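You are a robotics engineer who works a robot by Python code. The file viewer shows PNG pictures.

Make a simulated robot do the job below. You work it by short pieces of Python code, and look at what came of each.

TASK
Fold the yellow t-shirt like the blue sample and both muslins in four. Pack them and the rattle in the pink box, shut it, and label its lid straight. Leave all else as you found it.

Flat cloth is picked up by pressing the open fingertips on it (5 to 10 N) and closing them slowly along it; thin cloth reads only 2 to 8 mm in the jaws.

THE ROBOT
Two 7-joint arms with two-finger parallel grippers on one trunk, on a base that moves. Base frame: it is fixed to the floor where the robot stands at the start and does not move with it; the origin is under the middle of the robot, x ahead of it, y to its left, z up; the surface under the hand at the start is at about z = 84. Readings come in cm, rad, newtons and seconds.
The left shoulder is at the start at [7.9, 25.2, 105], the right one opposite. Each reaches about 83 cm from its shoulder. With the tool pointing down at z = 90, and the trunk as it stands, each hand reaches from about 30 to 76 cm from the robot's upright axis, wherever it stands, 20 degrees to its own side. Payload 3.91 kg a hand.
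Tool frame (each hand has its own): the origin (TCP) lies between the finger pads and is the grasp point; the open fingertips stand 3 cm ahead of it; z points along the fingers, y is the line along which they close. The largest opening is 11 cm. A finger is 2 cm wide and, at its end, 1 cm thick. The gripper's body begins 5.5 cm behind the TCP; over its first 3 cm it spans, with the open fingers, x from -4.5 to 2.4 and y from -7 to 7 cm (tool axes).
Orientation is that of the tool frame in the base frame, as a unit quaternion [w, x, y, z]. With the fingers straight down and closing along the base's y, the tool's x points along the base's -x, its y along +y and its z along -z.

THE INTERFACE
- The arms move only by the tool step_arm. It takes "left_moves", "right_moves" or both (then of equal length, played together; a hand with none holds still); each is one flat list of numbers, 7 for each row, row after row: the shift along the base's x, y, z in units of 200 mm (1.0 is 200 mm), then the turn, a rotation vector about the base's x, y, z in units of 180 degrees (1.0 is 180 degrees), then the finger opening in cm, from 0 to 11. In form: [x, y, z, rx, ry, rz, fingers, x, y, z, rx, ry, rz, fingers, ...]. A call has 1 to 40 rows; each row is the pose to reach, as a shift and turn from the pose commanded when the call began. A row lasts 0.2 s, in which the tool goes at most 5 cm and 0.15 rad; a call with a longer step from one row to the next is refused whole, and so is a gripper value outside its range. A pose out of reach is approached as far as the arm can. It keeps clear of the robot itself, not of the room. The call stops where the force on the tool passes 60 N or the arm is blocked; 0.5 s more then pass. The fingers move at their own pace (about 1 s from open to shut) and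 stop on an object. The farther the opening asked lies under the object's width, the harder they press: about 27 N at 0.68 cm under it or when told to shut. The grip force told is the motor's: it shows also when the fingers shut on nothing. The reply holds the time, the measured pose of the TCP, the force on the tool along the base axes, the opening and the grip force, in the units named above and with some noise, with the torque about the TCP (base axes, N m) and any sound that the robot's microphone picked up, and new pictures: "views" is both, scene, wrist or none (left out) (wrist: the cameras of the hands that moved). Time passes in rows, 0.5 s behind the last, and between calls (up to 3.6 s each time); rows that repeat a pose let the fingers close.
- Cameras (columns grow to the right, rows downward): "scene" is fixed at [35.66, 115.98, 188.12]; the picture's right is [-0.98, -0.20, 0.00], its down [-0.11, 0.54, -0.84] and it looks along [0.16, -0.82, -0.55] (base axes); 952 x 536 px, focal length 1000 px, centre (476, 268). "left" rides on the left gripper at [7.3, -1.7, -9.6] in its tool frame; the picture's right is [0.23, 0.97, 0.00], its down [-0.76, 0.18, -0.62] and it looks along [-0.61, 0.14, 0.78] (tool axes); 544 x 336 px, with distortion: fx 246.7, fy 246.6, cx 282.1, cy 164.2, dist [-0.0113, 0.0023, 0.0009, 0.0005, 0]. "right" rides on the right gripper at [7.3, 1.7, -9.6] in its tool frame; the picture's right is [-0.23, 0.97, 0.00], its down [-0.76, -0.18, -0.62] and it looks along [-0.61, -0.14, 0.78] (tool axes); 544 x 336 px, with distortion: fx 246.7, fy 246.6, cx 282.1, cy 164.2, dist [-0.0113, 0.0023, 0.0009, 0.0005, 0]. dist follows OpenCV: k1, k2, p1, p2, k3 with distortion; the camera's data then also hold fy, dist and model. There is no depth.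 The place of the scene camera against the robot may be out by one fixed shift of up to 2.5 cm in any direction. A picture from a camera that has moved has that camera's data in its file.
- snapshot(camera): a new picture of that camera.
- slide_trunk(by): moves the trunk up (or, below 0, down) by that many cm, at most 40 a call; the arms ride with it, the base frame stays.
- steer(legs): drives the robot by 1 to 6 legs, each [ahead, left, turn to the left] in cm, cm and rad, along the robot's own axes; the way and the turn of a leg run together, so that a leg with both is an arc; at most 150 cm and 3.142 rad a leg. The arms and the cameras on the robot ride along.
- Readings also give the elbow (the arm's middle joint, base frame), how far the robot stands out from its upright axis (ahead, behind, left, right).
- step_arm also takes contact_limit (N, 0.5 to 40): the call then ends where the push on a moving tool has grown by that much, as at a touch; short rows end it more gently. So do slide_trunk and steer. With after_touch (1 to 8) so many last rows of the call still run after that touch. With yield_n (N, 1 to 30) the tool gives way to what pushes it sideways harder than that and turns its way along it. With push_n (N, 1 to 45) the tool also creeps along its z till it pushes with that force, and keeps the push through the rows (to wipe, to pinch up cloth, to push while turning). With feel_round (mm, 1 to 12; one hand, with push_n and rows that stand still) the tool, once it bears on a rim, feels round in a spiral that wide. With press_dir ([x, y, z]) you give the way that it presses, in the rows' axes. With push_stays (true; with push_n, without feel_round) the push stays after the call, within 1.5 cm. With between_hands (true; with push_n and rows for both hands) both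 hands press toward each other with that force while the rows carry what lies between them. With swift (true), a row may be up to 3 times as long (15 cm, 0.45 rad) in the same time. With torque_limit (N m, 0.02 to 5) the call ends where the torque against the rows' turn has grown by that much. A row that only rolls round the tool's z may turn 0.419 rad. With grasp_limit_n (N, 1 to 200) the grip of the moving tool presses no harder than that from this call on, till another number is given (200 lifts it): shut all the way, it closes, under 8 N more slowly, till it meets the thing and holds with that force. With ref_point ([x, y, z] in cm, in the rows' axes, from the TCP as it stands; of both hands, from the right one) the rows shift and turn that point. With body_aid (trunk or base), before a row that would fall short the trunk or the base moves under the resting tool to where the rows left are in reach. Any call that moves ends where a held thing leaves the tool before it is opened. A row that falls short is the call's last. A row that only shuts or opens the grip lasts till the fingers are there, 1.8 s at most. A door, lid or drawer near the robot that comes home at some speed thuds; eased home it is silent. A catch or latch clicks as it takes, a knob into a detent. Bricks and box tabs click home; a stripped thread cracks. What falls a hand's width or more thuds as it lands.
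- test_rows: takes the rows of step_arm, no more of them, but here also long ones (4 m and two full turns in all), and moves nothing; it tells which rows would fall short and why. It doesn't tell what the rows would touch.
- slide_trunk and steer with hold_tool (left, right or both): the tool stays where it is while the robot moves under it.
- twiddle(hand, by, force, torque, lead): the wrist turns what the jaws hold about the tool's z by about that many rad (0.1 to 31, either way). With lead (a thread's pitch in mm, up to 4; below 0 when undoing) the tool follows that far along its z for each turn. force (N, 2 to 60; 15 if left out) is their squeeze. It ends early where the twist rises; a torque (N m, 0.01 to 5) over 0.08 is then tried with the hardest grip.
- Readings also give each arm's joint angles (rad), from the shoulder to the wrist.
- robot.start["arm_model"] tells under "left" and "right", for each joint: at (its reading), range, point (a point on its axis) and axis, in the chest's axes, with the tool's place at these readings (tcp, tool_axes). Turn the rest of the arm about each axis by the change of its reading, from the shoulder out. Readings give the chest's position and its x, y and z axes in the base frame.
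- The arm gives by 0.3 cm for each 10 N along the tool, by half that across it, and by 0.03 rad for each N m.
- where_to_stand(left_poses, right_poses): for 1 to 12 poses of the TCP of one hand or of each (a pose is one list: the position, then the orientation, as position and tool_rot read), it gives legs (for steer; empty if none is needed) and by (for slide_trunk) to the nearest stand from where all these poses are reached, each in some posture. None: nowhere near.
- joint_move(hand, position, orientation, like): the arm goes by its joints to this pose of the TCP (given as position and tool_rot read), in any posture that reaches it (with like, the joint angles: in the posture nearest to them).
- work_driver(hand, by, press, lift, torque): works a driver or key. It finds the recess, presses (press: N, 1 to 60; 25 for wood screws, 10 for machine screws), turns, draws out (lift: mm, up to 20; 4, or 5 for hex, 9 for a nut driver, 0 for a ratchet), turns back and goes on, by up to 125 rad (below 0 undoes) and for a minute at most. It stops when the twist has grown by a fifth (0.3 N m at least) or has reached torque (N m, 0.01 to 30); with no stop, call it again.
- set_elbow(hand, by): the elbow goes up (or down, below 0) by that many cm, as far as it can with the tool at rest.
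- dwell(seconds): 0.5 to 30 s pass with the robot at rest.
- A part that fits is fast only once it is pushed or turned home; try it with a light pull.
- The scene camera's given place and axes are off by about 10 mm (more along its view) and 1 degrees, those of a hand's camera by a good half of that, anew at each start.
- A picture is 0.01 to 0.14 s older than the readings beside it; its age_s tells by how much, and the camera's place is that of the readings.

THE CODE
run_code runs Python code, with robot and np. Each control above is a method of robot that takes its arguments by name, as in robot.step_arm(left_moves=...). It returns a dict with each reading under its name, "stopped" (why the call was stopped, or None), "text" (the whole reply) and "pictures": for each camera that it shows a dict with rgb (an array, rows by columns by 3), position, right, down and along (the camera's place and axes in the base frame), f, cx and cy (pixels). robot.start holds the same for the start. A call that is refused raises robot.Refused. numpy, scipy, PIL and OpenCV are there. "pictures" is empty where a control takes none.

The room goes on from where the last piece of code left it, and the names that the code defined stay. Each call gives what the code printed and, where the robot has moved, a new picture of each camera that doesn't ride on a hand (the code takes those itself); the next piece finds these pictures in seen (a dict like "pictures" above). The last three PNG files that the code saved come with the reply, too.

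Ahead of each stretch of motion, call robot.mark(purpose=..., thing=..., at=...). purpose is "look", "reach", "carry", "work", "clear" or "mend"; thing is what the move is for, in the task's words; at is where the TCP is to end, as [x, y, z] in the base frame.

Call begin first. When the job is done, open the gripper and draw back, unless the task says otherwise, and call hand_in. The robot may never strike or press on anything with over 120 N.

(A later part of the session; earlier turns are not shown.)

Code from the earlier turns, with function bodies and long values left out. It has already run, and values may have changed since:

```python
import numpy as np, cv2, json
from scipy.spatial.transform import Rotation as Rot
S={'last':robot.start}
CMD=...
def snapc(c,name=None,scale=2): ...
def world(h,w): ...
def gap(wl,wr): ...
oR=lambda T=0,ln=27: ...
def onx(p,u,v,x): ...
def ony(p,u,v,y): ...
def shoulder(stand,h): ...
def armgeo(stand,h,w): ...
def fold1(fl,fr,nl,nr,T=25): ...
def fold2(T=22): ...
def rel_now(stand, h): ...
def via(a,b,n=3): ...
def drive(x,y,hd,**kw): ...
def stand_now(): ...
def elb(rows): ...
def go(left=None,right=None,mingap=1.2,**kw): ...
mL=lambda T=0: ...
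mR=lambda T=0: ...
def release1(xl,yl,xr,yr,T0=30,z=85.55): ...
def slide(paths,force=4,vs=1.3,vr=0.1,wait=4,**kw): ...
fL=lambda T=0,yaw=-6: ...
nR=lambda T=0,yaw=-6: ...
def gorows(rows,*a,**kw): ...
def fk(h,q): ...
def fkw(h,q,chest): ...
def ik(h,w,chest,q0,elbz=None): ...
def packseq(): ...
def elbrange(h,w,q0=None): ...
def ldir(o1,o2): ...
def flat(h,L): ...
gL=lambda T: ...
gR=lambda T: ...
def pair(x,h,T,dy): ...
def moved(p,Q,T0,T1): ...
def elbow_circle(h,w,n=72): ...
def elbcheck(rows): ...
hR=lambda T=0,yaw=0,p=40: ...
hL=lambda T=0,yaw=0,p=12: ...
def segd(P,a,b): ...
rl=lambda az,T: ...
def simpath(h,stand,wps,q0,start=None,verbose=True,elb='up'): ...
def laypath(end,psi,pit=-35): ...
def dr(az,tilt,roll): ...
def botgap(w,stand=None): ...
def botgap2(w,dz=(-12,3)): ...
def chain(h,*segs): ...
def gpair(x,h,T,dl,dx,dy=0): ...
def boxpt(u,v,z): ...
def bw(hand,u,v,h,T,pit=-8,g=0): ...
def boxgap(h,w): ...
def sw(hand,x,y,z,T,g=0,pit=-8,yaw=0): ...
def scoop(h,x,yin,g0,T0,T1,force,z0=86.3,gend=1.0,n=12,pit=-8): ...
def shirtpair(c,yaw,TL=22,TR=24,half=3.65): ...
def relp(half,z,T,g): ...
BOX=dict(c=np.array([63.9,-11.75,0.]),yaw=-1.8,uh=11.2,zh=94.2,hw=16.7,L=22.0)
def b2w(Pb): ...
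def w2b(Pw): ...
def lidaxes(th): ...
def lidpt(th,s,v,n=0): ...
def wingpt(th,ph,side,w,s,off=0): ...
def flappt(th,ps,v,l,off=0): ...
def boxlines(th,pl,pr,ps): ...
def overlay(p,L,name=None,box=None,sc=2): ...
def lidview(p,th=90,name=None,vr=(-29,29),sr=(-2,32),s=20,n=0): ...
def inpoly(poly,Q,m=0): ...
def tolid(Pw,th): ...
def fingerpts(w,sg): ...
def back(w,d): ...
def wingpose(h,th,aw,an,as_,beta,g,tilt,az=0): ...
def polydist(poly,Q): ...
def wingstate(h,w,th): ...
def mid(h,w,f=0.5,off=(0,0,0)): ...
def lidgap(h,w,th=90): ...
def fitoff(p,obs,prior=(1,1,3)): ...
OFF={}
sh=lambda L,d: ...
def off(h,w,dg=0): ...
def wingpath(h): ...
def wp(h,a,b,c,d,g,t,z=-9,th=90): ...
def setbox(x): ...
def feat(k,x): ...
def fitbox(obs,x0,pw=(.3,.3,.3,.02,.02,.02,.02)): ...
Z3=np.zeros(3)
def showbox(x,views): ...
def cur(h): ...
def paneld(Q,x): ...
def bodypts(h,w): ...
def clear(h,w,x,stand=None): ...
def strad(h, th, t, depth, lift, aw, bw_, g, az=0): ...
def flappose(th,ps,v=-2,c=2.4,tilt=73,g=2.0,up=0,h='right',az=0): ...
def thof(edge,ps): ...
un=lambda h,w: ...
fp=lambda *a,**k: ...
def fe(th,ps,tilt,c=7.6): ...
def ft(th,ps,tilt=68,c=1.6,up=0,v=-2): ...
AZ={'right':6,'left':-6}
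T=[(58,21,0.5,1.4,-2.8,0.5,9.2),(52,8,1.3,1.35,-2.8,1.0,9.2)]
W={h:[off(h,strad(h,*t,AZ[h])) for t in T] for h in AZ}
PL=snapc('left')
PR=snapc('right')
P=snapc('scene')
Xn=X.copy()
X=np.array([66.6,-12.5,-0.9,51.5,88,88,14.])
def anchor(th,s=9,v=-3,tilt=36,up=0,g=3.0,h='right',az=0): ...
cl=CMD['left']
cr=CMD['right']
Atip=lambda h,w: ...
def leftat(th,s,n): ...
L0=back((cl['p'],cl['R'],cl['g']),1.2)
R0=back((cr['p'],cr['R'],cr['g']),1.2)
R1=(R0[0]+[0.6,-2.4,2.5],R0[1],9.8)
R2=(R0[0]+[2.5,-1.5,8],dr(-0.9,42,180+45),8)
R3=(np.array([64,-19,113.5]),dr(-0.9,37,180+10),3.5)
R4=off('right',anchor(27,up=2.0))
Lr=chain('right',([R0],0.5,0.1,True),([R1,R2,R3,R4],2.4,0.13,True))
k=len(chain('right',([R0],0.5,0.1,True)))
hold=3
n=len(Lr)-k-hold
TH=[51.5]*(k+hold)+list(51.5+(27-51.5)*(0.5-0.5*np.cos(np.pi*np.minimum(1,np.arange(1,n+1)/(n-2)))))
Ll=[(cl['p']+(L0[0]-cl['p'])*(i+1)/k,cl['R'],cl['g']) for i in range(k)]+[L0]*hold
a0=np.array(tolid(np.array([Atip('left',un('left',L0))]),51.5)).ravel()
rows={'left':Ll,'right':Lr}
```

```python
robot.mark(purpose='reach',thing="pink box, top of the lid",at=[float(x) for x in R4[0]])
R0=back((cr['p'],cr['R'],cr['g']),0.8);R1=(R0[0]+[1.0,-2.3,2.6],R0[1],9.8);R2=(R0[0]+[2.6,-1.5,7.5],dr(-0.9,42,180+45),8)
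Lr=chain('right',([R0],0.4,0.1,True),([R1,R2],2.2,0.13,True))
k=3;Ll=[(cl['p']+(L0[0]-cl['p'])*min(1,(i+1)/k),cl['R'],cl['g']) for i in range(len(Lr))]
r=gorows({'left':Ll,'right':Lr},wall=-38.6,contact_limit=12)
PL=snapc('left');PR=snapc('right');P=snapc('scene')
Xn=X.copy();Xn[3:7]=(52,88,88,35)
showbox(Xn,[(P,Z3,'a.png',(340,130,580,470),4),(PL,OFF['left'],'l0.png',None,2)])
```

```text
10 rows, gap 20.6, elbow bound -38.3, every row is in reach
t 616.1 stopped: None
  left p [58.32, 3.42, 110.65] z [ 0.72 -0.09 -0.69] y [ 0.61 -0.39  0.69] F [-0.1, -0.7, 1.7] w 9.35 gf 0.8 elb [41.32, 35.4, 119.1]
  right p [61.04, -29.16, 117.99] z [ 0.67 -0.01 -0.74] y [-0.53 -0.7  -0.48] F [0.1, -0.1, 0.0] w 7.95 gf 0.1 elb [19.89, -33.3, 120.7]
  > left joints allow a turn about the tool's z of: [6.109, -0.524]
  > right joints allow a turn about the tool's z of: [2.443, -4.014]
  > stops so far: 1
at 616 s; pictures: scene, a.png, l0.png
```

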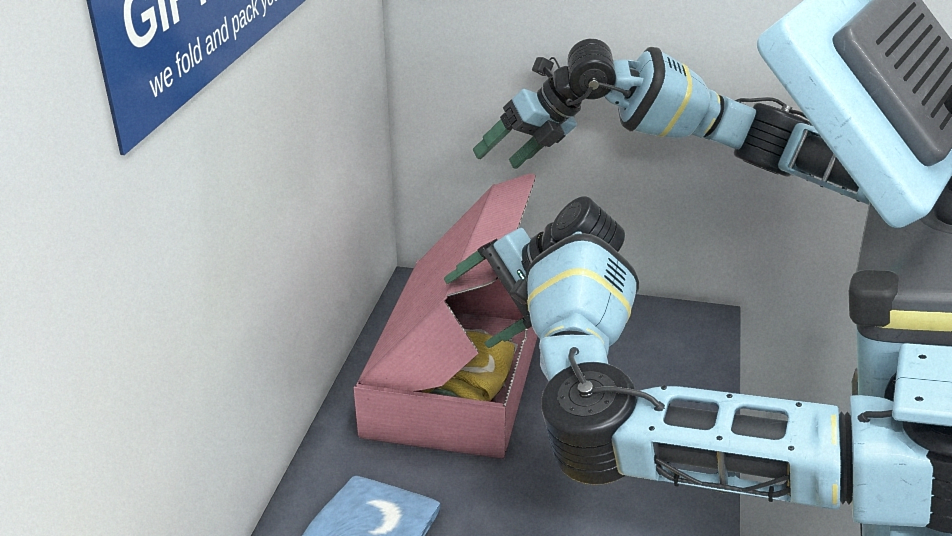

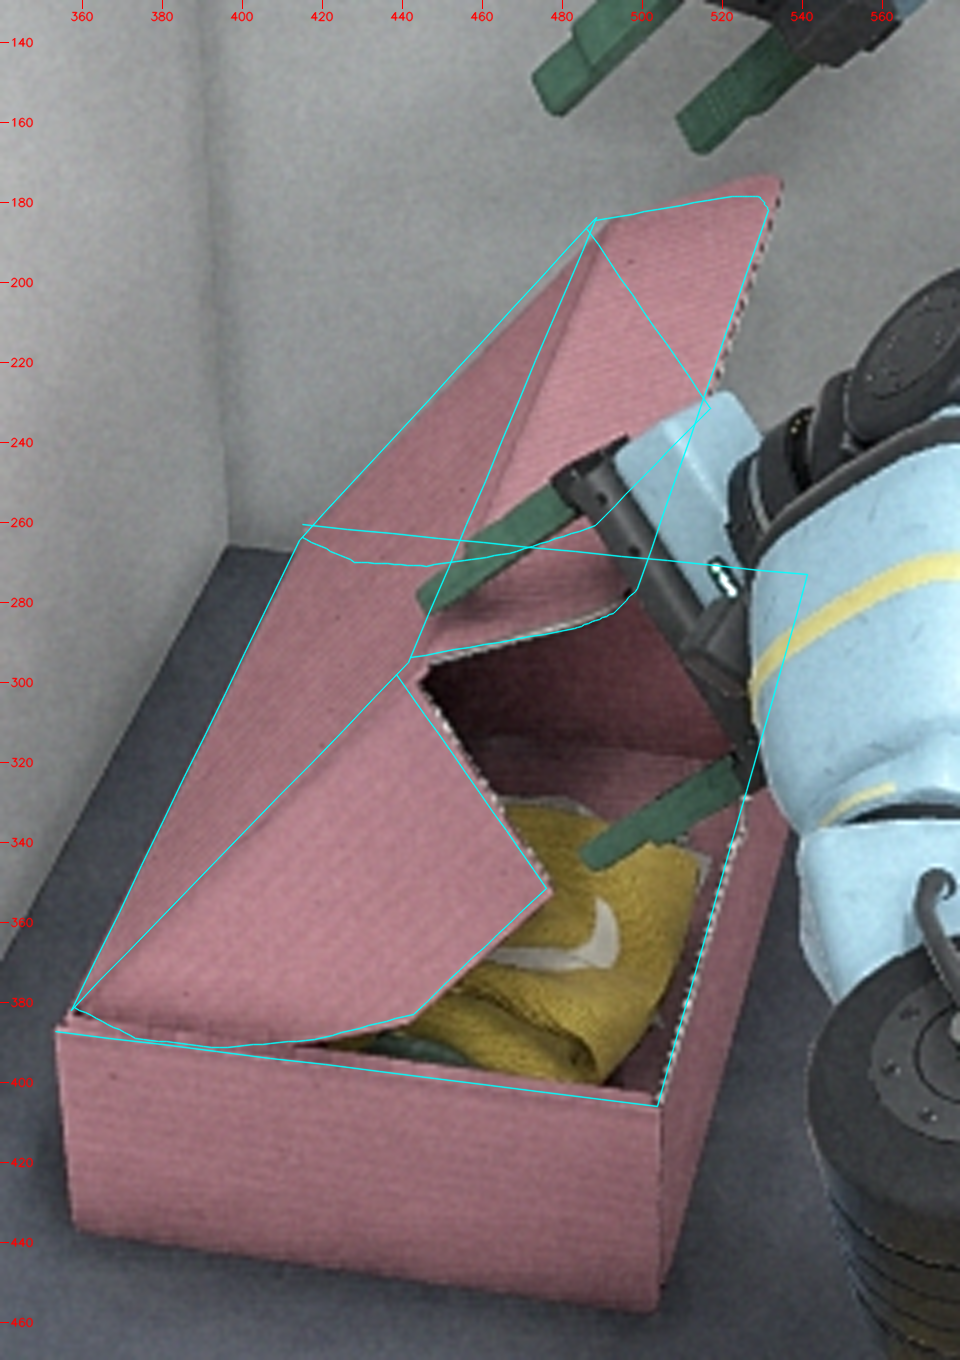

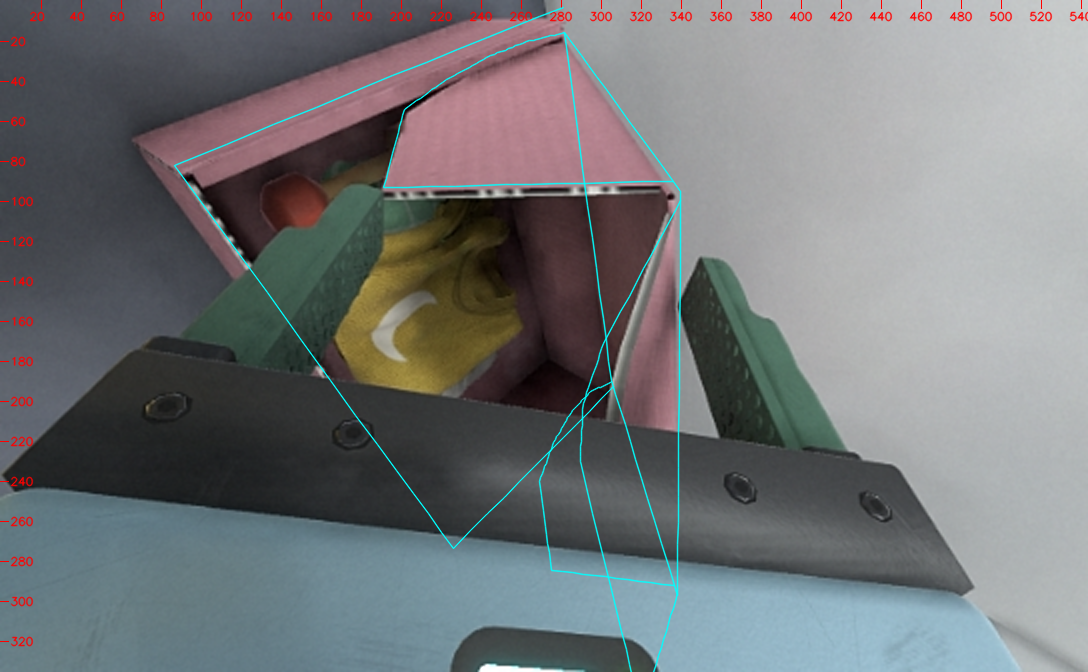

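```python
cl=dict(CMD['left'])
def leftat(th,s,n):
    a=Atip('left',un('left',(cl['p'],cl['R'],cl['g'])));v=tolid(np.array([a]),51)[1][0]
    return (cl['p']+lidpt(th,s,v,n)-a,cl['R'],cl['g'])
a0=np.array(tolid(np.array([Atip('left',un('left',(cl['p'],cl['R'],cl['g'])))]),51)).ravel();print(np.round(a0,2))
Lr=chain('right',([R3,R4],1.9,0.11,True));n=len(Lr)
TH=list(51+(27-51)*(0.5-0.5*np.cos(np.pi*np.minimum(1,np.arange(1,n+1)/(n-1)))))
Ll=[leftat(th,a0[0]+0.1*min(1,j/4),a0[2]) for j,th in enumerate(TH)]
for th,a,b in zip(TH,Ll,Lr): print('%.0f'%th,clear('right',un('right',b),(th,88,88,31)),'| L',clear('left',un('left',a),(th,88,88,31)))
robot.mark(purpose='work',thing="pink box, lid",at=[float(x) for x in Ll[-1][0]])
r=gorows({'left':Ll,'right':Lr},wall=-38.6)
PL=snapc('left');PR=snapc('right');P=snapc('scene')
Xn=X.copy();Xn[3:7]=(27,88,88,31)
showbox(Xn,[(P,Z3,'a.png',(340,200,600,470),4),(PL,OFF['left'],'l0.png',None,2),(PR,OFF['right'],'r0.png',None,2)])
```

```text
[22.95 13.92 -0.63]
51 A[] B[flap 2.4] body[] y-37.8 x66.2 d52.6 eb-36.4 | L A[lid 0.9 wl 2.4 flap 0.3] B[] body[flap 2.2] y15.3 x64.6 d49.0 eb7.0
50 A[] B[flap 1.5] body[] y-35.2 x66.2 d52.4 eb-35.7 | L A[lid 0.9 wl 2.4 flap 0.3] B[] body[flap 2.3] y15.3 x64.3 d48.7 eb7.0
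48 A[] B[lid 2.6 flap 1.9] body[] y-32.7 x66.2 d52.4 eb-35.0 | L A[lid 1.0 wl 2.4 flap 0.3] B[] body[flap 2.4] y15.3 x63.7 d48.4 eb6.9
46 A[] B[lid 2.4 flap 2.4] body[] y-30.3 x66.4 d52.5 eb-34.2 | L A[lid 1.0 wl 2.4 flap 0.4] B[] body[flap 2.6] y15.4 x63.1 d47.9 eb6.9
43 A[] B[] body[] y-28.1 x66.6 d52.8 eb-33.3 | L A[lid 1.1 wl 2.4 flap 0.4] B[] body[flap 2.9] y15.4 x62.3 d47.4 eb6.9
40 A[] B[] body[] y-26.0 x66.8 d53.2 eb-32.5 | L A[lid 1.1 wl 2.4 flap 0.4] B[] body[] y15.4 x61.5 d46.9 eb6.8
38 A[] B[] body[] y-24.9 x67.2 d53.7 eb-31.7 | L A[lid 1.1 wl 2.4 flap 0.5] B[] body[] y15.4 x60.8 d46.5 eb6.8
35 A[] B[] body[] y-24.0 x67.9 d54.1 eb-30.9 | L A[lid 1.1 wl 2.4 flap 0.5] B[] body[] y15.4 x60.1 d46.1 eb6.8
32 A[] B[] body[] y-23.2 x68.6 d54.7 eb-30.1 | L A[lid 1.1 wl 2.4 flap 0.5] B[] body[] y15.4 x59.5 d45.8 eb6.9
30 A[] B[] body[] y-22.5 x69.3 d55.4 eb-29.2 | L A[lid 1.1 wl 2.4 flap 0.5] B[] body[] y15.4 x59.0 d45.6 eb6.9
28 A[] B[] body[] y-21.9 x70.1 d56.2 eb-28.2 | L A[lid 1.1 wl 2.4 flap 0.6] B[] body[] y15.4 x58.7 d45.4 eb6.9
27 A[] B[] body[] y-21.4 x71.0 d57.2 eb-27.1 | L A[lid 1.1 wl 2.4 flap 0.6] B[] body[] y15.4 x58.5 d45.3 eb6.9
27 A[lid 2.8] B[lid 2.8] body[] y-21.1 x72.0 d58.3 eb-25.9 | L A[lid 1.1 wl 2.4 flap 0.6] B[] body[] y15.4 x58.4 d45.3 eb6.9
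27 A[lid 2.1] B[lid 2.1] body[] y-21.0 x72.6 d58.9 eb-25.2 | L A[lid 1.1 wl 2.4 flap 0.6] B[] body[] y15.4 x58.4 d45.3 eb6.9
14 rows, gap 11.5, elbow bound -36.4, every row is in reach
t 619.3 stopped: None
  left p [51.99, 3.51, 103.37] z [ 0.72 -0.09 -0.69] y [ 0.62 -0.39  0.68] F [-0.4, -0.1, 0.8] w 9.32 gf 0.8 elb [40.42, 35.92, 114.71]
  right p [69.79, -15.21, 102.79] z [ 0.58 -0.   -0.81] y [-0.01 -1.   -0.01] F [-0.2, 0.3, 0.0] w 3.15 gf 0.0 elb [28.39, -20.89, 117.49]
  > left joints allow a turn about the tool's z of: [5.061, -0.349]
  > right joints allow a turn about the tool's z of: [2.793, -3.316]
  > stops so far: 1
at 619 s; pictures: scene, a.png, l0.png, r0.png
```

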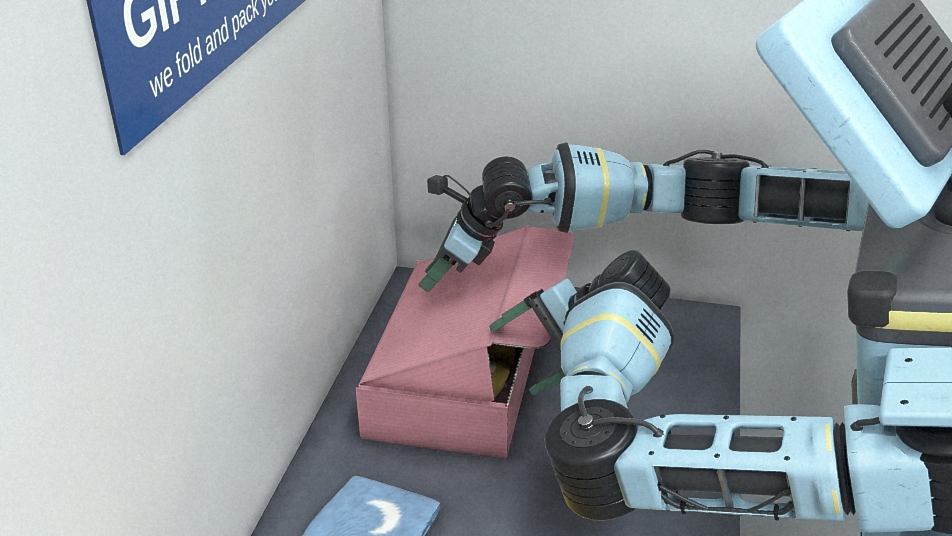

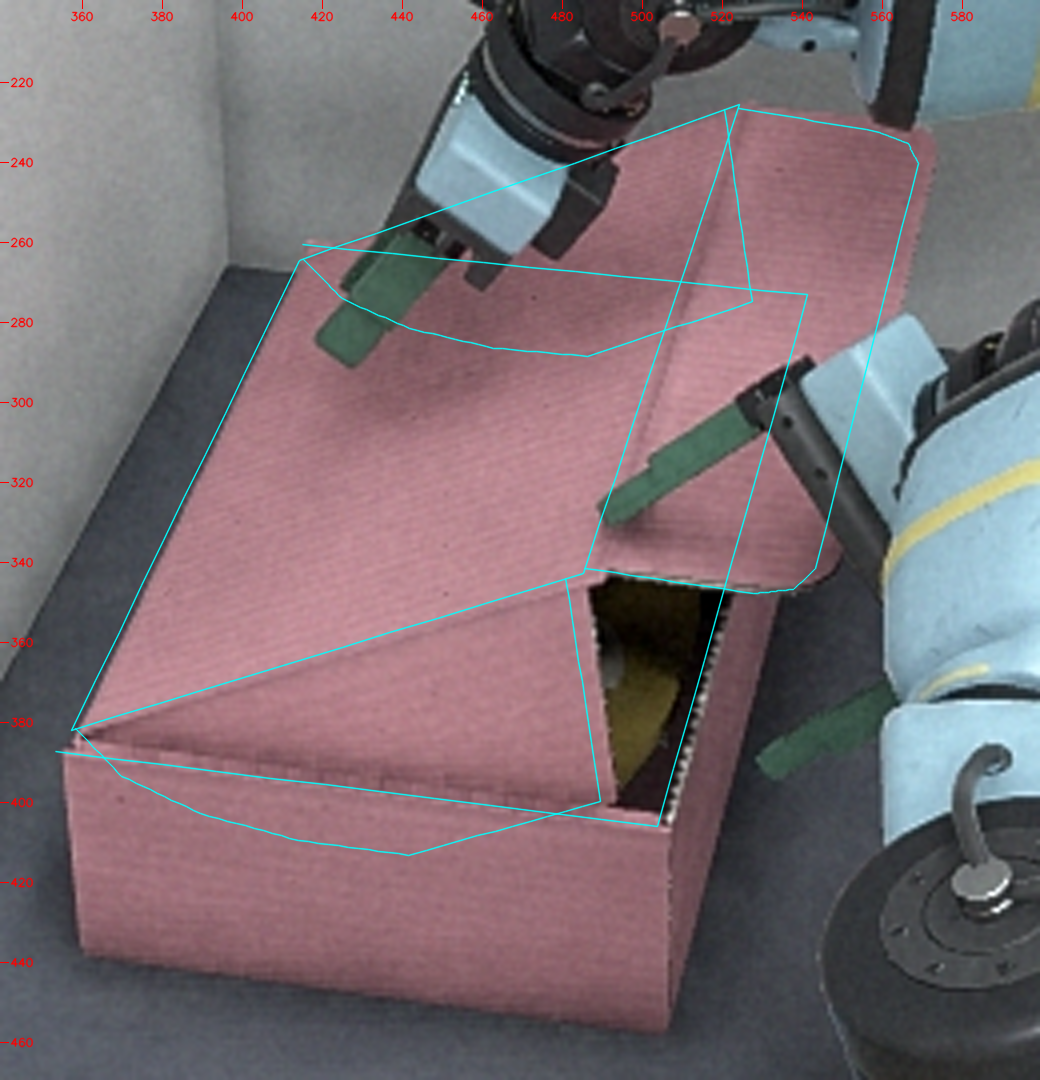

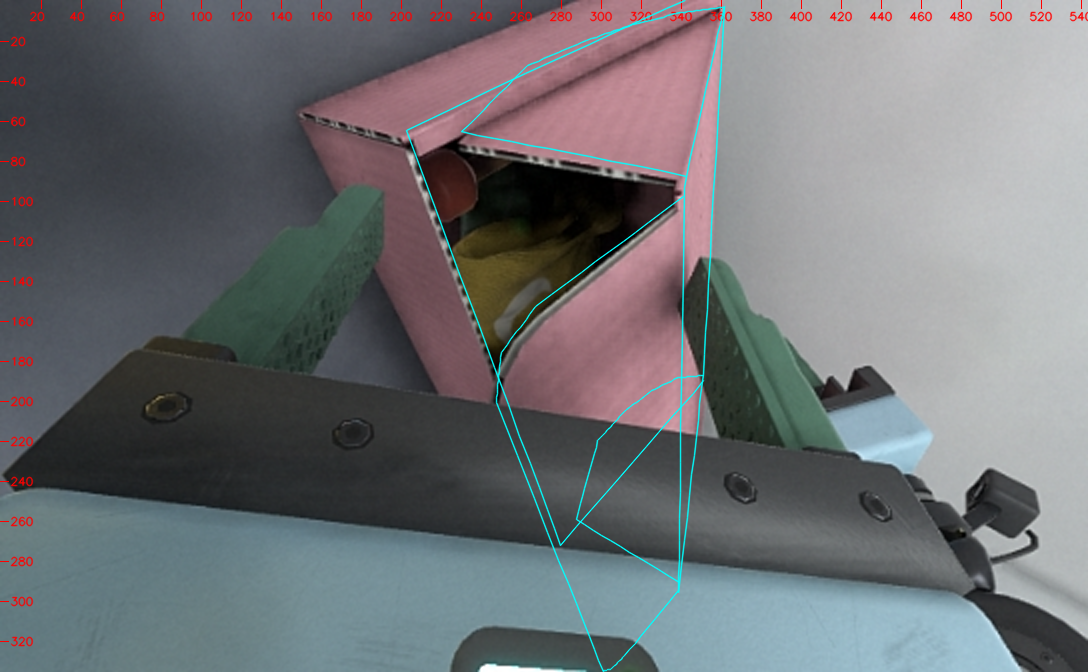

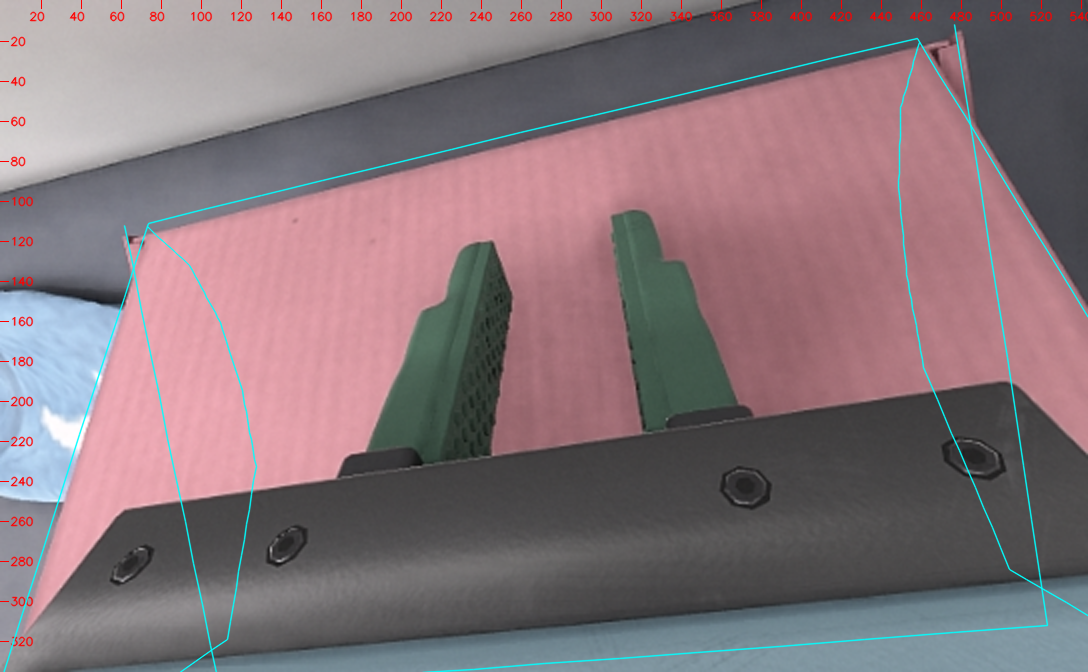

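```python
X=np.array([66.25,-12.5,-0.9,27,88,88,29.]);setbox(X);BOX['L']=22.15
def rotz(z,n):
    z=np.array(z)/np.linalg.norm(z);y=np.cross(z,n);y/=np.linalg.norm(y)
    if y[1]>0:y=-y
    return Rot.from_matrix(np.c_[np.cross(y,z),y,z])
def touchpose(Pc,nrm,R,g,gapv=0):
    # fingertips' centre over Pc, nearest tip corner gapv off the plane
    C=R.apply([[sx,sy*(g/2+1),0] for sx in(-1,1) for sy in(-1,1)]);d=-(C@nrm).min()
    return (Pc+nrm*(d+gapv)-3*R.apply([0,0,1]),R,g)
def anchor(th,s=9,v=-1,tilt=36,az=14,up=0,g=3.0):
    nrm=lidpt(th,0,0,-1)-lidpt(th,0,0,0);R=rotz(dr(BOX['yaw']+az,tilt,0).apply([0,0,1]),nrm)
    return touchpose(lidpt(th,s,v,-0.15),nrm,R,g,up)
def flaptip(th,ps,l=5.8,v=1.5,tilt=45,az=-25,up=0,g=0.0,roll=0):
    nrm=flappt(th,ps,0,0,1)-flappt(th,ps,0,0,0);R=dr(BOX['yaw']+az,tilt,180+roll)
    return touchpose(flappt(th,ps,v,l,0.15),nrm,R,g,up)
def arms(wl,wr):
    st=stand_now();c,d=elbow_circle('right',wr);e=c[np.argmin(c[:,1]+0.35*c[:,2])];wrr=wr[0]-19*wr[1].apply([0,0,1])
    return round(float(segd(world('left',wl),e,wrr).min()),1)
FT=[(28.5,29,36,1.2,6.0),(28.5,45,38,0,5.9),(29,60,42,0,5.8),(29,75,46,0,5.8),(29,90,49,0,5.7),(29,103,51,0,5.6),(20.5,104,53,0,5.6)]
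for th,ps,t,u,l in FT:
    a=flaptip(th,ps,l=l,tilt=t,up=u,roll=-15);b=anchor(min(th,28))
    print(th,ps,np.round(a[0],1),clear('left',a,(th,88,88,ps)),'gap',round(gap(a,b),1),'arm',arms(a,b))
for th in(28,20,15,0): print(th,np.round(anchor(th)[0],1),clear('right',anchor(th),(th,88,88,100)))
```

```text
28.5 29 [ 50.4 -10.  109.2] A[flap 1.6] B[flap 1.4] body[] y0.6 x54.6 d54.2 eb6.8 gap 3.8 arm 4.4
28.5 45 [ 50.5 -10.  106.1] A[flap 0.5] B[flap 0.3] body[] y0.9 x54.3 d53.8 eb6.8 gap 3.8 arm 5.8
29 60 [ 51.   -9.9 104.7] A[flap 0.5] B[flap 0.3] body[] y1.4 x54.1 d53.3 eb6.8 gap 4.4 arm 6.8
29 75 [ 51.8  -9.9 103.2] A[flap 0.6] B[flap 0.3] body[] y1.9 x54.7 d53.2 eb6.8 gap 5.0 arm 8.0
29 90 [ 52.7  -9.8 102.3] A[flap 0.6] B[flap 0.3] body[] y2.3 x55.7 d53.3 eb6.9 gap 5.3 arm 8.7
29 103 [ 53.6  -9.8 101.7] A[flap 0.6] B[flap 0.3] body[] y2.5 x56.6 d53.7 eb6.9 gap 5.4 arm 9.3
20.5 104 [53.  -9.8 98.3] A[flap 0.6 rim 1.7] B[flap 0.3 rim 1.4] body[] y2.8 x56.0 d53.8 eb6.9 gap 6.2 arm 11.4
28 [ 68.3 -14.  101.8] A[lid 0.1] B[lid 0.1] body[lid 1.3 flap 2.1] y-21.9 x71.7 d57.9 eb-26.8
20 [ 67.6 -13.9 100.6] A[lid 0.1] B[lid 0.1] body[lid 2.6] y-21.9 x71.0 d57.4 eb-27.3
15 [ 67.3 -13.9  99.8] A[lid 0.1] B[lid 0.1] body[] y-21.9 x70.7 d57.2 eb-27.5
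0 [ 66.7 -13.9  97.4] A[lid 0.1] B[lid 0.1] body[] y-21.9 x70.3 d57.1 eb-27.6
at 619 s; pictures: none, as the robot has not moved
```

```python
AN=lambda th,**k:anchor(th,s=9,v=-1.5,tilt=38,az=20,**k)
FL_=lambda th,ps,l,t,u=0:flaptip(th,ps,l=l,v=2.5,tilt=t,az=-33,up=u,roll=-22)
FT=[(28.5,29,6.0,50,1.0),(28.5,45,5.9,50,0),(29,60,5.8,51,0),(29,75,5.8,52,0),(29,90,5.7,54,0),(29,103,5.6,55,0),(20.5,104,5.6,56,0)]
for t in FT:
    a=FL_(*t);b=AN(min(t[0],28))
    print(t[:2],np.round(a[0],1),clear('left',a,(t[0],88,88,t[1])),'gap',round(gap(a,b),1),'arm',arms(a,b))
print(clear('right',AN(28),(28,88,88,29)))
cl=CMD['left']
Wl=[(cl['p']+[-1.0,-0.3,2.2],cl['R'],8.5),mid('left',off('left',FL_(*FT[0])),.55,(-1.2,0.8,3.2)),off('left',FL_(*FT[0]))]
Ll=chain('left',(Wl,2.0,0.12,True));b=off('right',AN(28))
for a in Ll: print(np.round(a[0],1),round(a[2],1),clear('left',un('left',a),(28.5,88,88,29)),round(gap(a,b),1),arms(a,b))
full=Ll+[off('left',FL_(*t)) for t in FT[1:]];elbcheck({'left':full})
print(robot.test_rows(left_moves=flat('left',full),right_moves=flat('right',[b]*len(full)))['text'])
simpath('left',stand_now(),[off('left',FL_(*t)) for t in FT],S['last']['left_joint angles']);
```

```text
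(28.5, 29) [ 50.1  -8.5 108.8] A[flap 1.5] B[flap 1.2] body[] y5.6 x53.0 d49.0 eb6.9 gap 6.7 arm 9.1
(28.5, 45) [ 50.2  -8.5 106. ] A[flap 0.6] B[flap 0.3] body[] y5.6 x53.1 d49.3 eb6.9 gap 7.3 arm 9.8
(29, 60) [ 50.8  -8.5 104.5] A[flap 0.7] B[flap 0.3] body[] y5.8 x53.7 d49.6 eb6.9 gap 7.4 arm 10.4
(29, 75) [ 51.7  -8.5 103. ] A[flap 0.7] B[flap 0.3] body[] y5.9 x54.7 d50.3 eb6.8 gap 7.4 arm 11.3
(29, 90) [ 52.6  -8.5 102.1] A[flap 0.7] B[flap 0.3] body[] y6.2 x55.7 d50.7 eb6.8 gap 7.0 arm 11.9
(29, 103) [ 53.6  -8.5 101.5] A[flap 0.7] B[flap 0.3] body[] y6.3 x56.6 d51.3 eb6.9 gap 6.5 arm 12.2
(20.5, 104) [53.  -8.4 98.2] A[flap 0.7 rim 1.7] B[flap 0.3 rim 1.3] body[] y6.4 x56.0 d51.6 eb6.9 gap 7.9 arm 14.1
A[lid 0.1] B[lid 0.1] body[lid 1.0 flap 1.9] y-24.1 x71.6 d58.1 eb-27.6
[ 51.7   3.4 104.4] 8.9 A[lid 1.7 wl 2.9 flap 0.9] B[] body[] y15.3 x57.9 d44.9 eb6.9 11.5 19.2
[ 51.    3.1 105.8] 8.3 A[flap 2.1] B[flap 2.9] body[] y15.1 x57.0 d44.5 eb7.0 11.5 18.7
[ 50.6   2.5 106.8] 7.6 A[flap 2.8] B[flap 1.8] body[] y14.7 x56.2 d44.1 eb7.1 11.0 17.9
[ 50.3   1.7 107.7] 6.9 A[] B[flap 0.5] body[] y14.0 x55.4 d43.9 eb7.2 10.4 17.1
[ 50.    0.6 108.4] 6.1 A[] B[flap 0.0] body[] y12.9 x54.7 d44.0 eb7.2 9.9 16.1
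[ 49.8  -0.5 108.9] 5.4 A[] B[flap 0.1] body[] y11.6 x54.0 d44.3 eb7.2 9.6 15.1
[ 49.6  -1.7 109.2] 4.6 A[] B[flap 0.7] body[] y10.2 x53.5 d44.7 eb7.2 9.1 14.1
[ 49.6  -2.8 109.3] 3.9 A[] B[flap 1.1] body[] y8.8 x53.2 d45.2 eb7.2 8.6 13.3
[ 49.6  -4.  109.3] 3.0 A[] B[flap 1.4] body[] y8.3 x52.9 d45.8 eb7.1 8.2 12.6
[ 49.6  -5.3 109.2] 2.1 A[flap 2.9] B[flap 1.6] body[] y7.7 x52.9 d46.6 eb7.1 7.6 11.8
[ 49.7  -6.7 109. ] 1.3 A[flap 2.4] B[flap 1.6] body[] y6.9 x53.0 d47.4 eb7.0 7.1 10.6
[ 49.7  -8.1 108.6] 0.4 A[flap 1.9] B[flap 1.4] body[] y6.1 x53.0 d48.4 eb7.0 6.6 9.2
[ 49.7  -8.8 108.3] 0.0 A[flap 1.5] B[flap 1.2] body[] y5.6 x53.0 d49.0 eb6.9 6.5 8.6
left 
  0: low 99 up 122 j5 -2.42 j6 1.53 j7 3.00 e0.1 d47
  3: low 100 up 133 j5 -2.19 j6 1.28 j7 3.00 e0.1 d46
  5: low 100 up 141 j5 -2.03 j6 0.93 j7 3.00 e0.0 d46
  8: low 101 up 144 j5 -1.98 j6 0.58 j7 2.87 e0.0 d48
  10: low 102 up 142 j5 -2.00 j6 0.55 j7 2.62 e0.0 d49
  13: low 101 up 139 j5 -2.09 j6 0.56 j7 2.44 e0.0 d51
  15: low 100 up 136 j5 -2.24 j6 0.59 j7 2.53 e0.0 d52
  18: low 99 up 131 j5 -2.47 j6 0.67 j7 2.66 e0.0 d54
every row is in reach
  tip [ 51.7 -10.1 106.4] q [ 1.84 -0.02 -1.64  1.59 -2.46  1.27  1.79] e 0.0 elb [ 42.  30. 123.] wr [ 38.  -1. 121.]
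  tip [ 51.7 -10.1 103.6] q [ 1.8  -0.02 -1.68  1.58 -2.51  1.24  1.81] e 0.0 elb [ 42.  30. 121.] wr [ 38.  -1. 118.]
  tip [ 52.4 -10.1 102.2] q [ 1.77 -0.02 -1.7   1.56 -2.56  1.21  1.83] e 0.0 elb [ 42.  30. 120.] wr [ 38.  -1. 116.]
  tip [ 53.3 -10.1 100.7] q [ 1.74 -0.02 -1.72  1.53 -2.6   1.17  1.84] e 0.0 elb [ 42.  30. 119.] wr [ 39.  -0. 114.]
  tip [ 54.3 -10.1  99.9] q [ 1.72 -0.02 -1.74  1.51 -2.66  1.14  1.86] e 0.0 elb [ 42.  30. 119.] wr [ 40.  -0. 113.]
  tip [ 55.3 -10.1  99.4] q [ 1.71 -0.01 -1.75  1.48 -2.69  1.11  1.86] e 0.0 elb [ 42.  30. 118.] wr [ 40.  -0. 112.]
  tip [ 54.7 -10.1  96.1] q [ 1.65 -0.02 -1.79  1.46 -2.79  1.09  1.92] e 0.0 elb [ 42.  30. 116.] wr [ 40.   0. 108.]
at 619 s; pictures: scene
```

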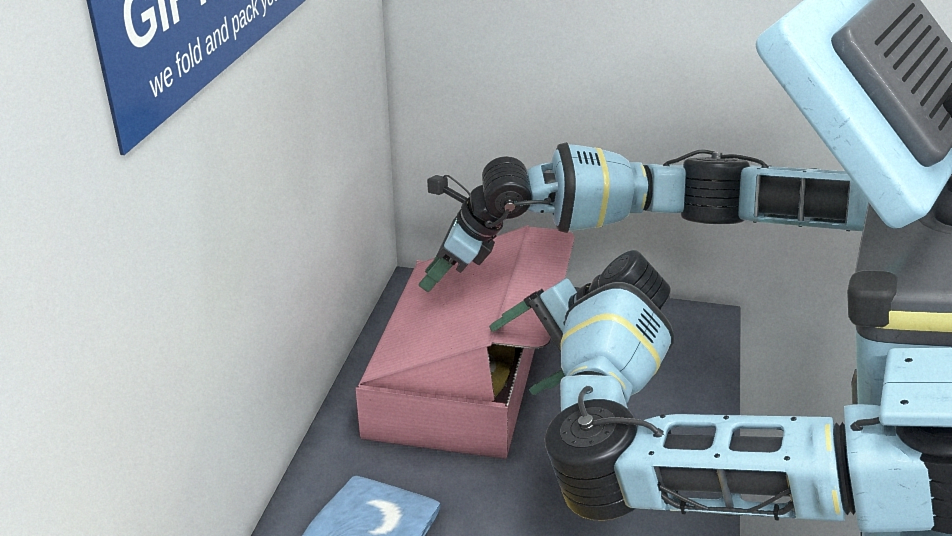

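```python
FT=[(28.5,29,6.0,50,1.0),(28.5,45,5.9,49,0),(29,60,5.8,48,0),(29,75,5.8,47,0),(29,90,5.7,47,0),(29,103,5.6,47,0),(20.5,104,5.6,47,0)]
b=off('right',AN(27.6))
robot.mark(purpose='work',thing="pink box, top of the lid",at=[float(x) for x in b[0]])
r=go(right=[b],vs=0.8,vr=0.08)
cl=CMD['left'];tgt=off('left',FL_(*FT[0]))
Wl=[(cl['p']+[-0.8,0.3,4.2],cl['R'],6.5),mid('left',tgt,.55,(-0.8,1.0,4.6))[:2]+(2.0,),tgt]
Ll=chain('left',(Wl,2.2,0.13,True))
print([round(min(paneld(fingerpts(un('left',a),-1),(28.5,88,88,29)).values()),1) for a in Ll],min(arms(a,b) for a in Ll))
ok=min(min(paneld(fingerpts(un('left',a),-1),(28.5,88,88,29)).values()) for a in Ll)>1.0
if ok:
    robot.mark(purpose='reach',thing="pink box, lid's front flap",at=[float(x) for x in tgt[0]])
    r=gorows({'left':Ll})
PL=snapc('left');PR=snapc('right');P=snapc('scene')
Xn=X.copy();Xn[3:7]=(28,88,88,29)
showbox(Xn,[(P,Z3,'a.png',(340,200,600,470),4),(PL,OFF['left'],'l0.png',None,2),(PR,OFF['right'],'r0.png',None,2)]);print(S['last']['right_ft_force'])
```

```text
4 rows, gap 11.3, elbow bound -27.5, every row is in reach
t 620.5 stopped: None
  right p [68.29, -14.41, 101.32] z [ 0.58  0.21 -0.79] y [ 0.19 -0.97 -0.11] F [1.0, -0.3, 1.6] w 3.15 gf 0.0 elb [26.79, -23.19, 115.49]
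  > right joints allow a turn about the tool's z of: [3.316, -2.967]
  > stops so far: 1
[np.float64(3.5), np.float64(1.7), np.float64(0.7), np.float64(0.4), np.float64(1.0), np.float64(1.9), np.float64(2.6), np.float64(3.0), np.float64(3.0), np.float64(2.8), np.float64(2.4), np.float64(1.7), np.float64(1.2)] 8.6
[1.0, -0.3, 1.6]
at 621 s; pictures: scene, a.png, l0.png, r0.png
```

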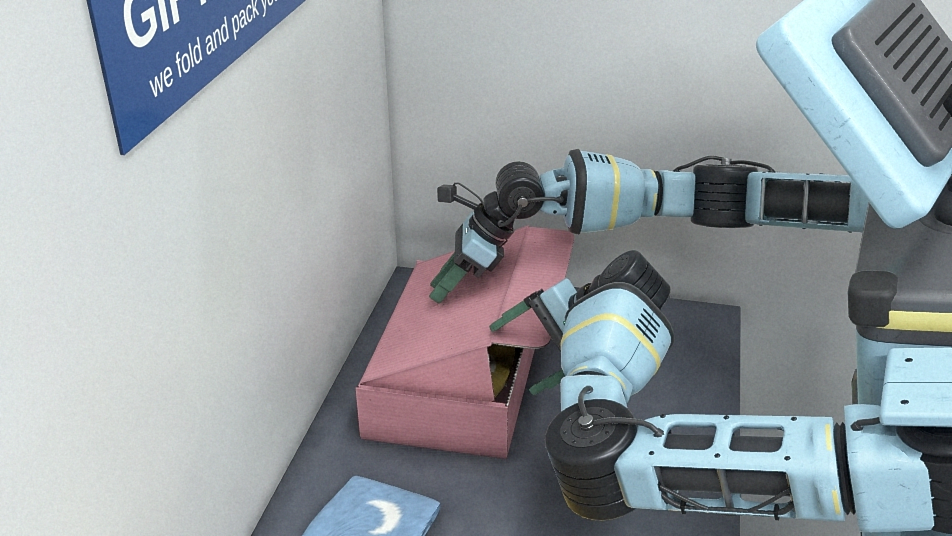

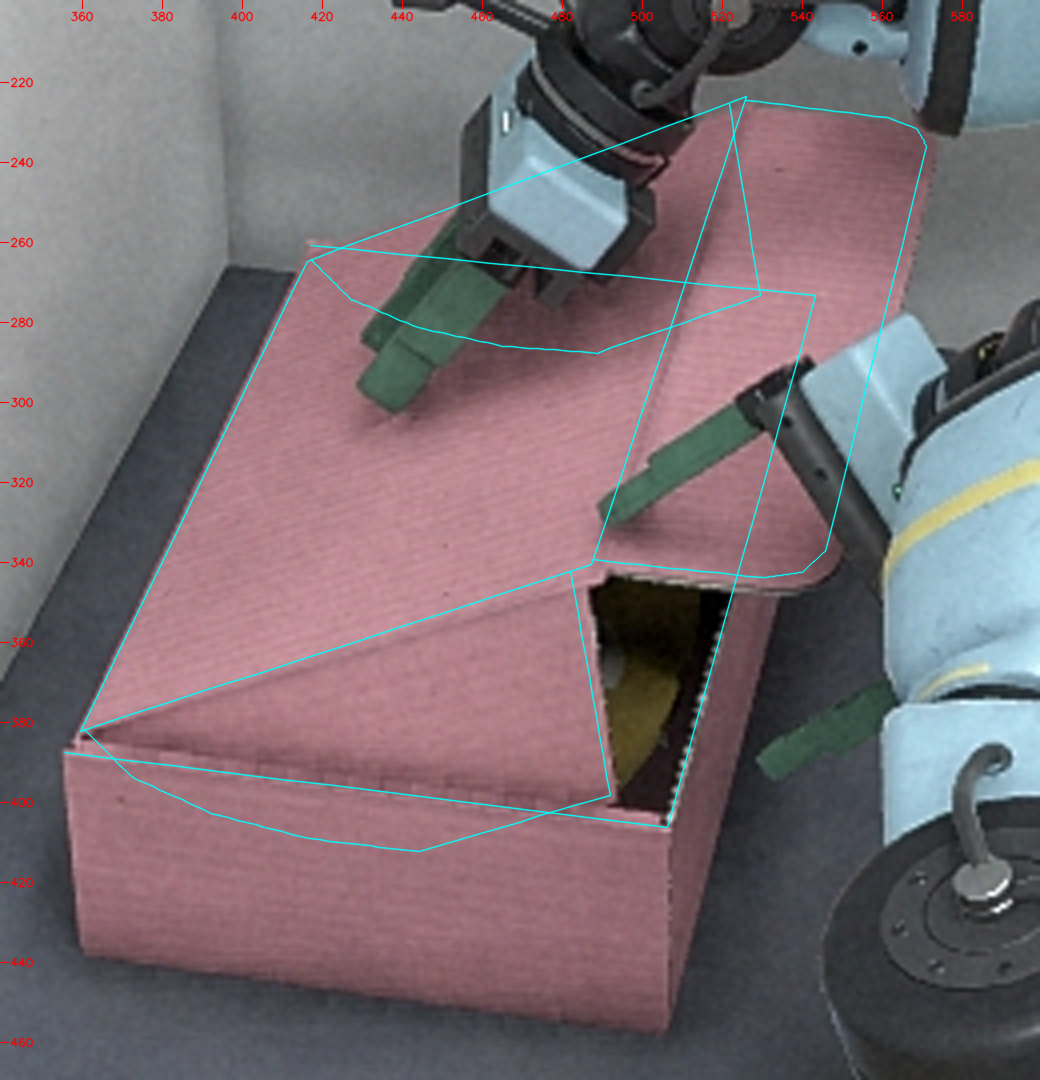

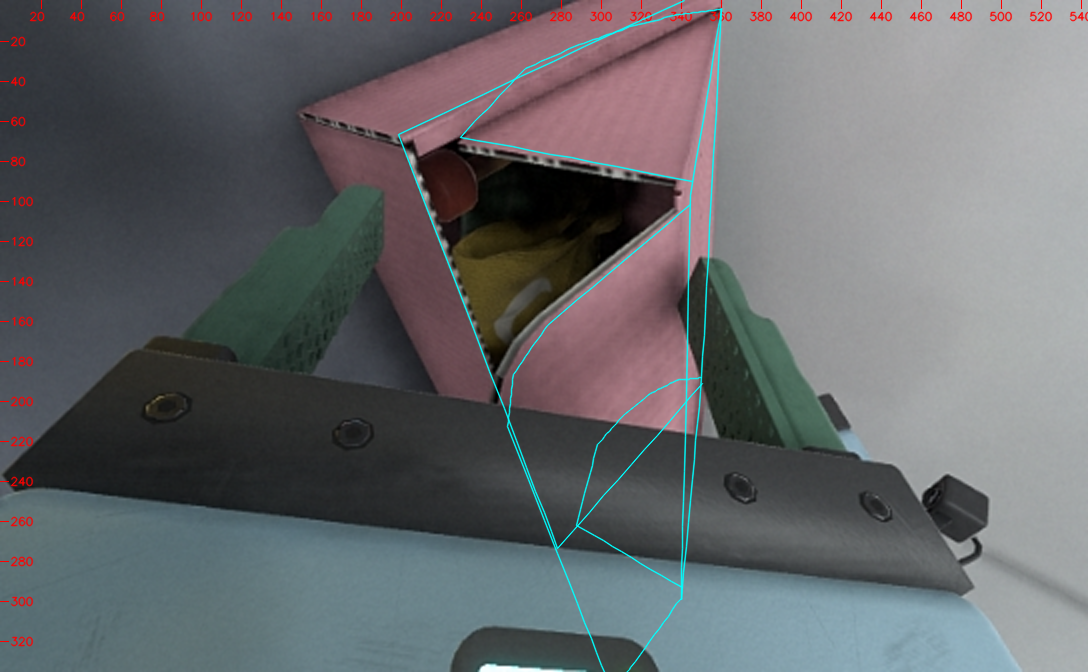

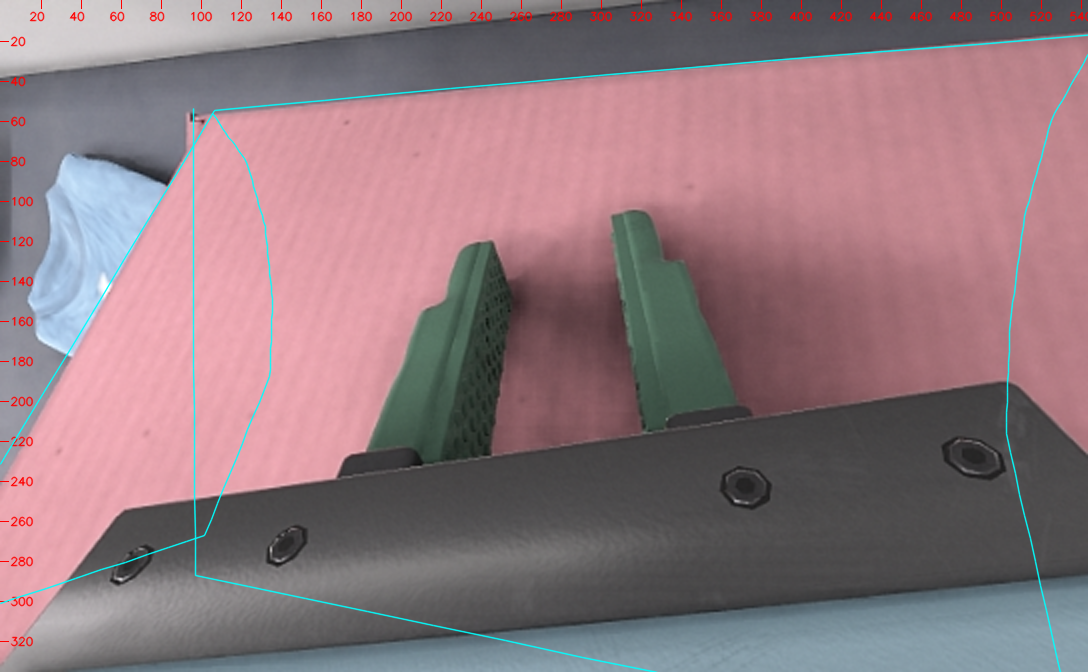

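```python
Wl=[(cl['p']+[-1.0,1.3,4.4],cl['R'],6.5),mid('left',tgt,.5,(-0.8,1.2,4.8))[:2]+(2.0,),tgt]
Ll=chain('left',(Wl,2.2,0.13,True))
G=[round(float(min(paneld(fingerpts(un('left',a),-1),(27.5,88,88,29)).values())),1) for a in Ll];print(G,min(arms(a,b) for a in Ll))
if min(G)>1.0:
    robot.mark(purpose='reach',thing="pink box, lid's front flap",at=[float(x) for x in tgt[0]])
    r=gorows({'left':Ll})
PL=snapc('left');PR=snapc('right');P=snapc('scene')
Xn=X.copy();Xn[3:7]=(27,88,88,29)
showbox(Xn,[(P,Z3,'a.png',(340,200,600,470),4),(PL,OFF['left'],'l0.png',None,2)]);print(S['last']['right_ft_force'])
```

```text
[3.3, 2.2, 1.5, 1.4, 1.6, 2.5, 3.1, 3.4, 3.4, 3.2, 2.8, 2.1, 1.7] 8.6
13 rows, gap 6.4, elbow bound -27.5, every row is in reach
t 623.5 stopped: None
  left p [49.67, -8.79, 108.25] z [ 0.64 -0.43 -0.64] y [-0.32 -0.9   0.28] F [0.3, -0.5, -0.7] w 0.0 gf 18.6 elb [40.3, 29.91, 122.9]
  > left joints allow a turn about the tool's z of: [2.618, -1.745]
  > stops so far: 1
[1.2, -0.2, 2.4]
at 624 s; pictures: scene, a.png, l0.png
```

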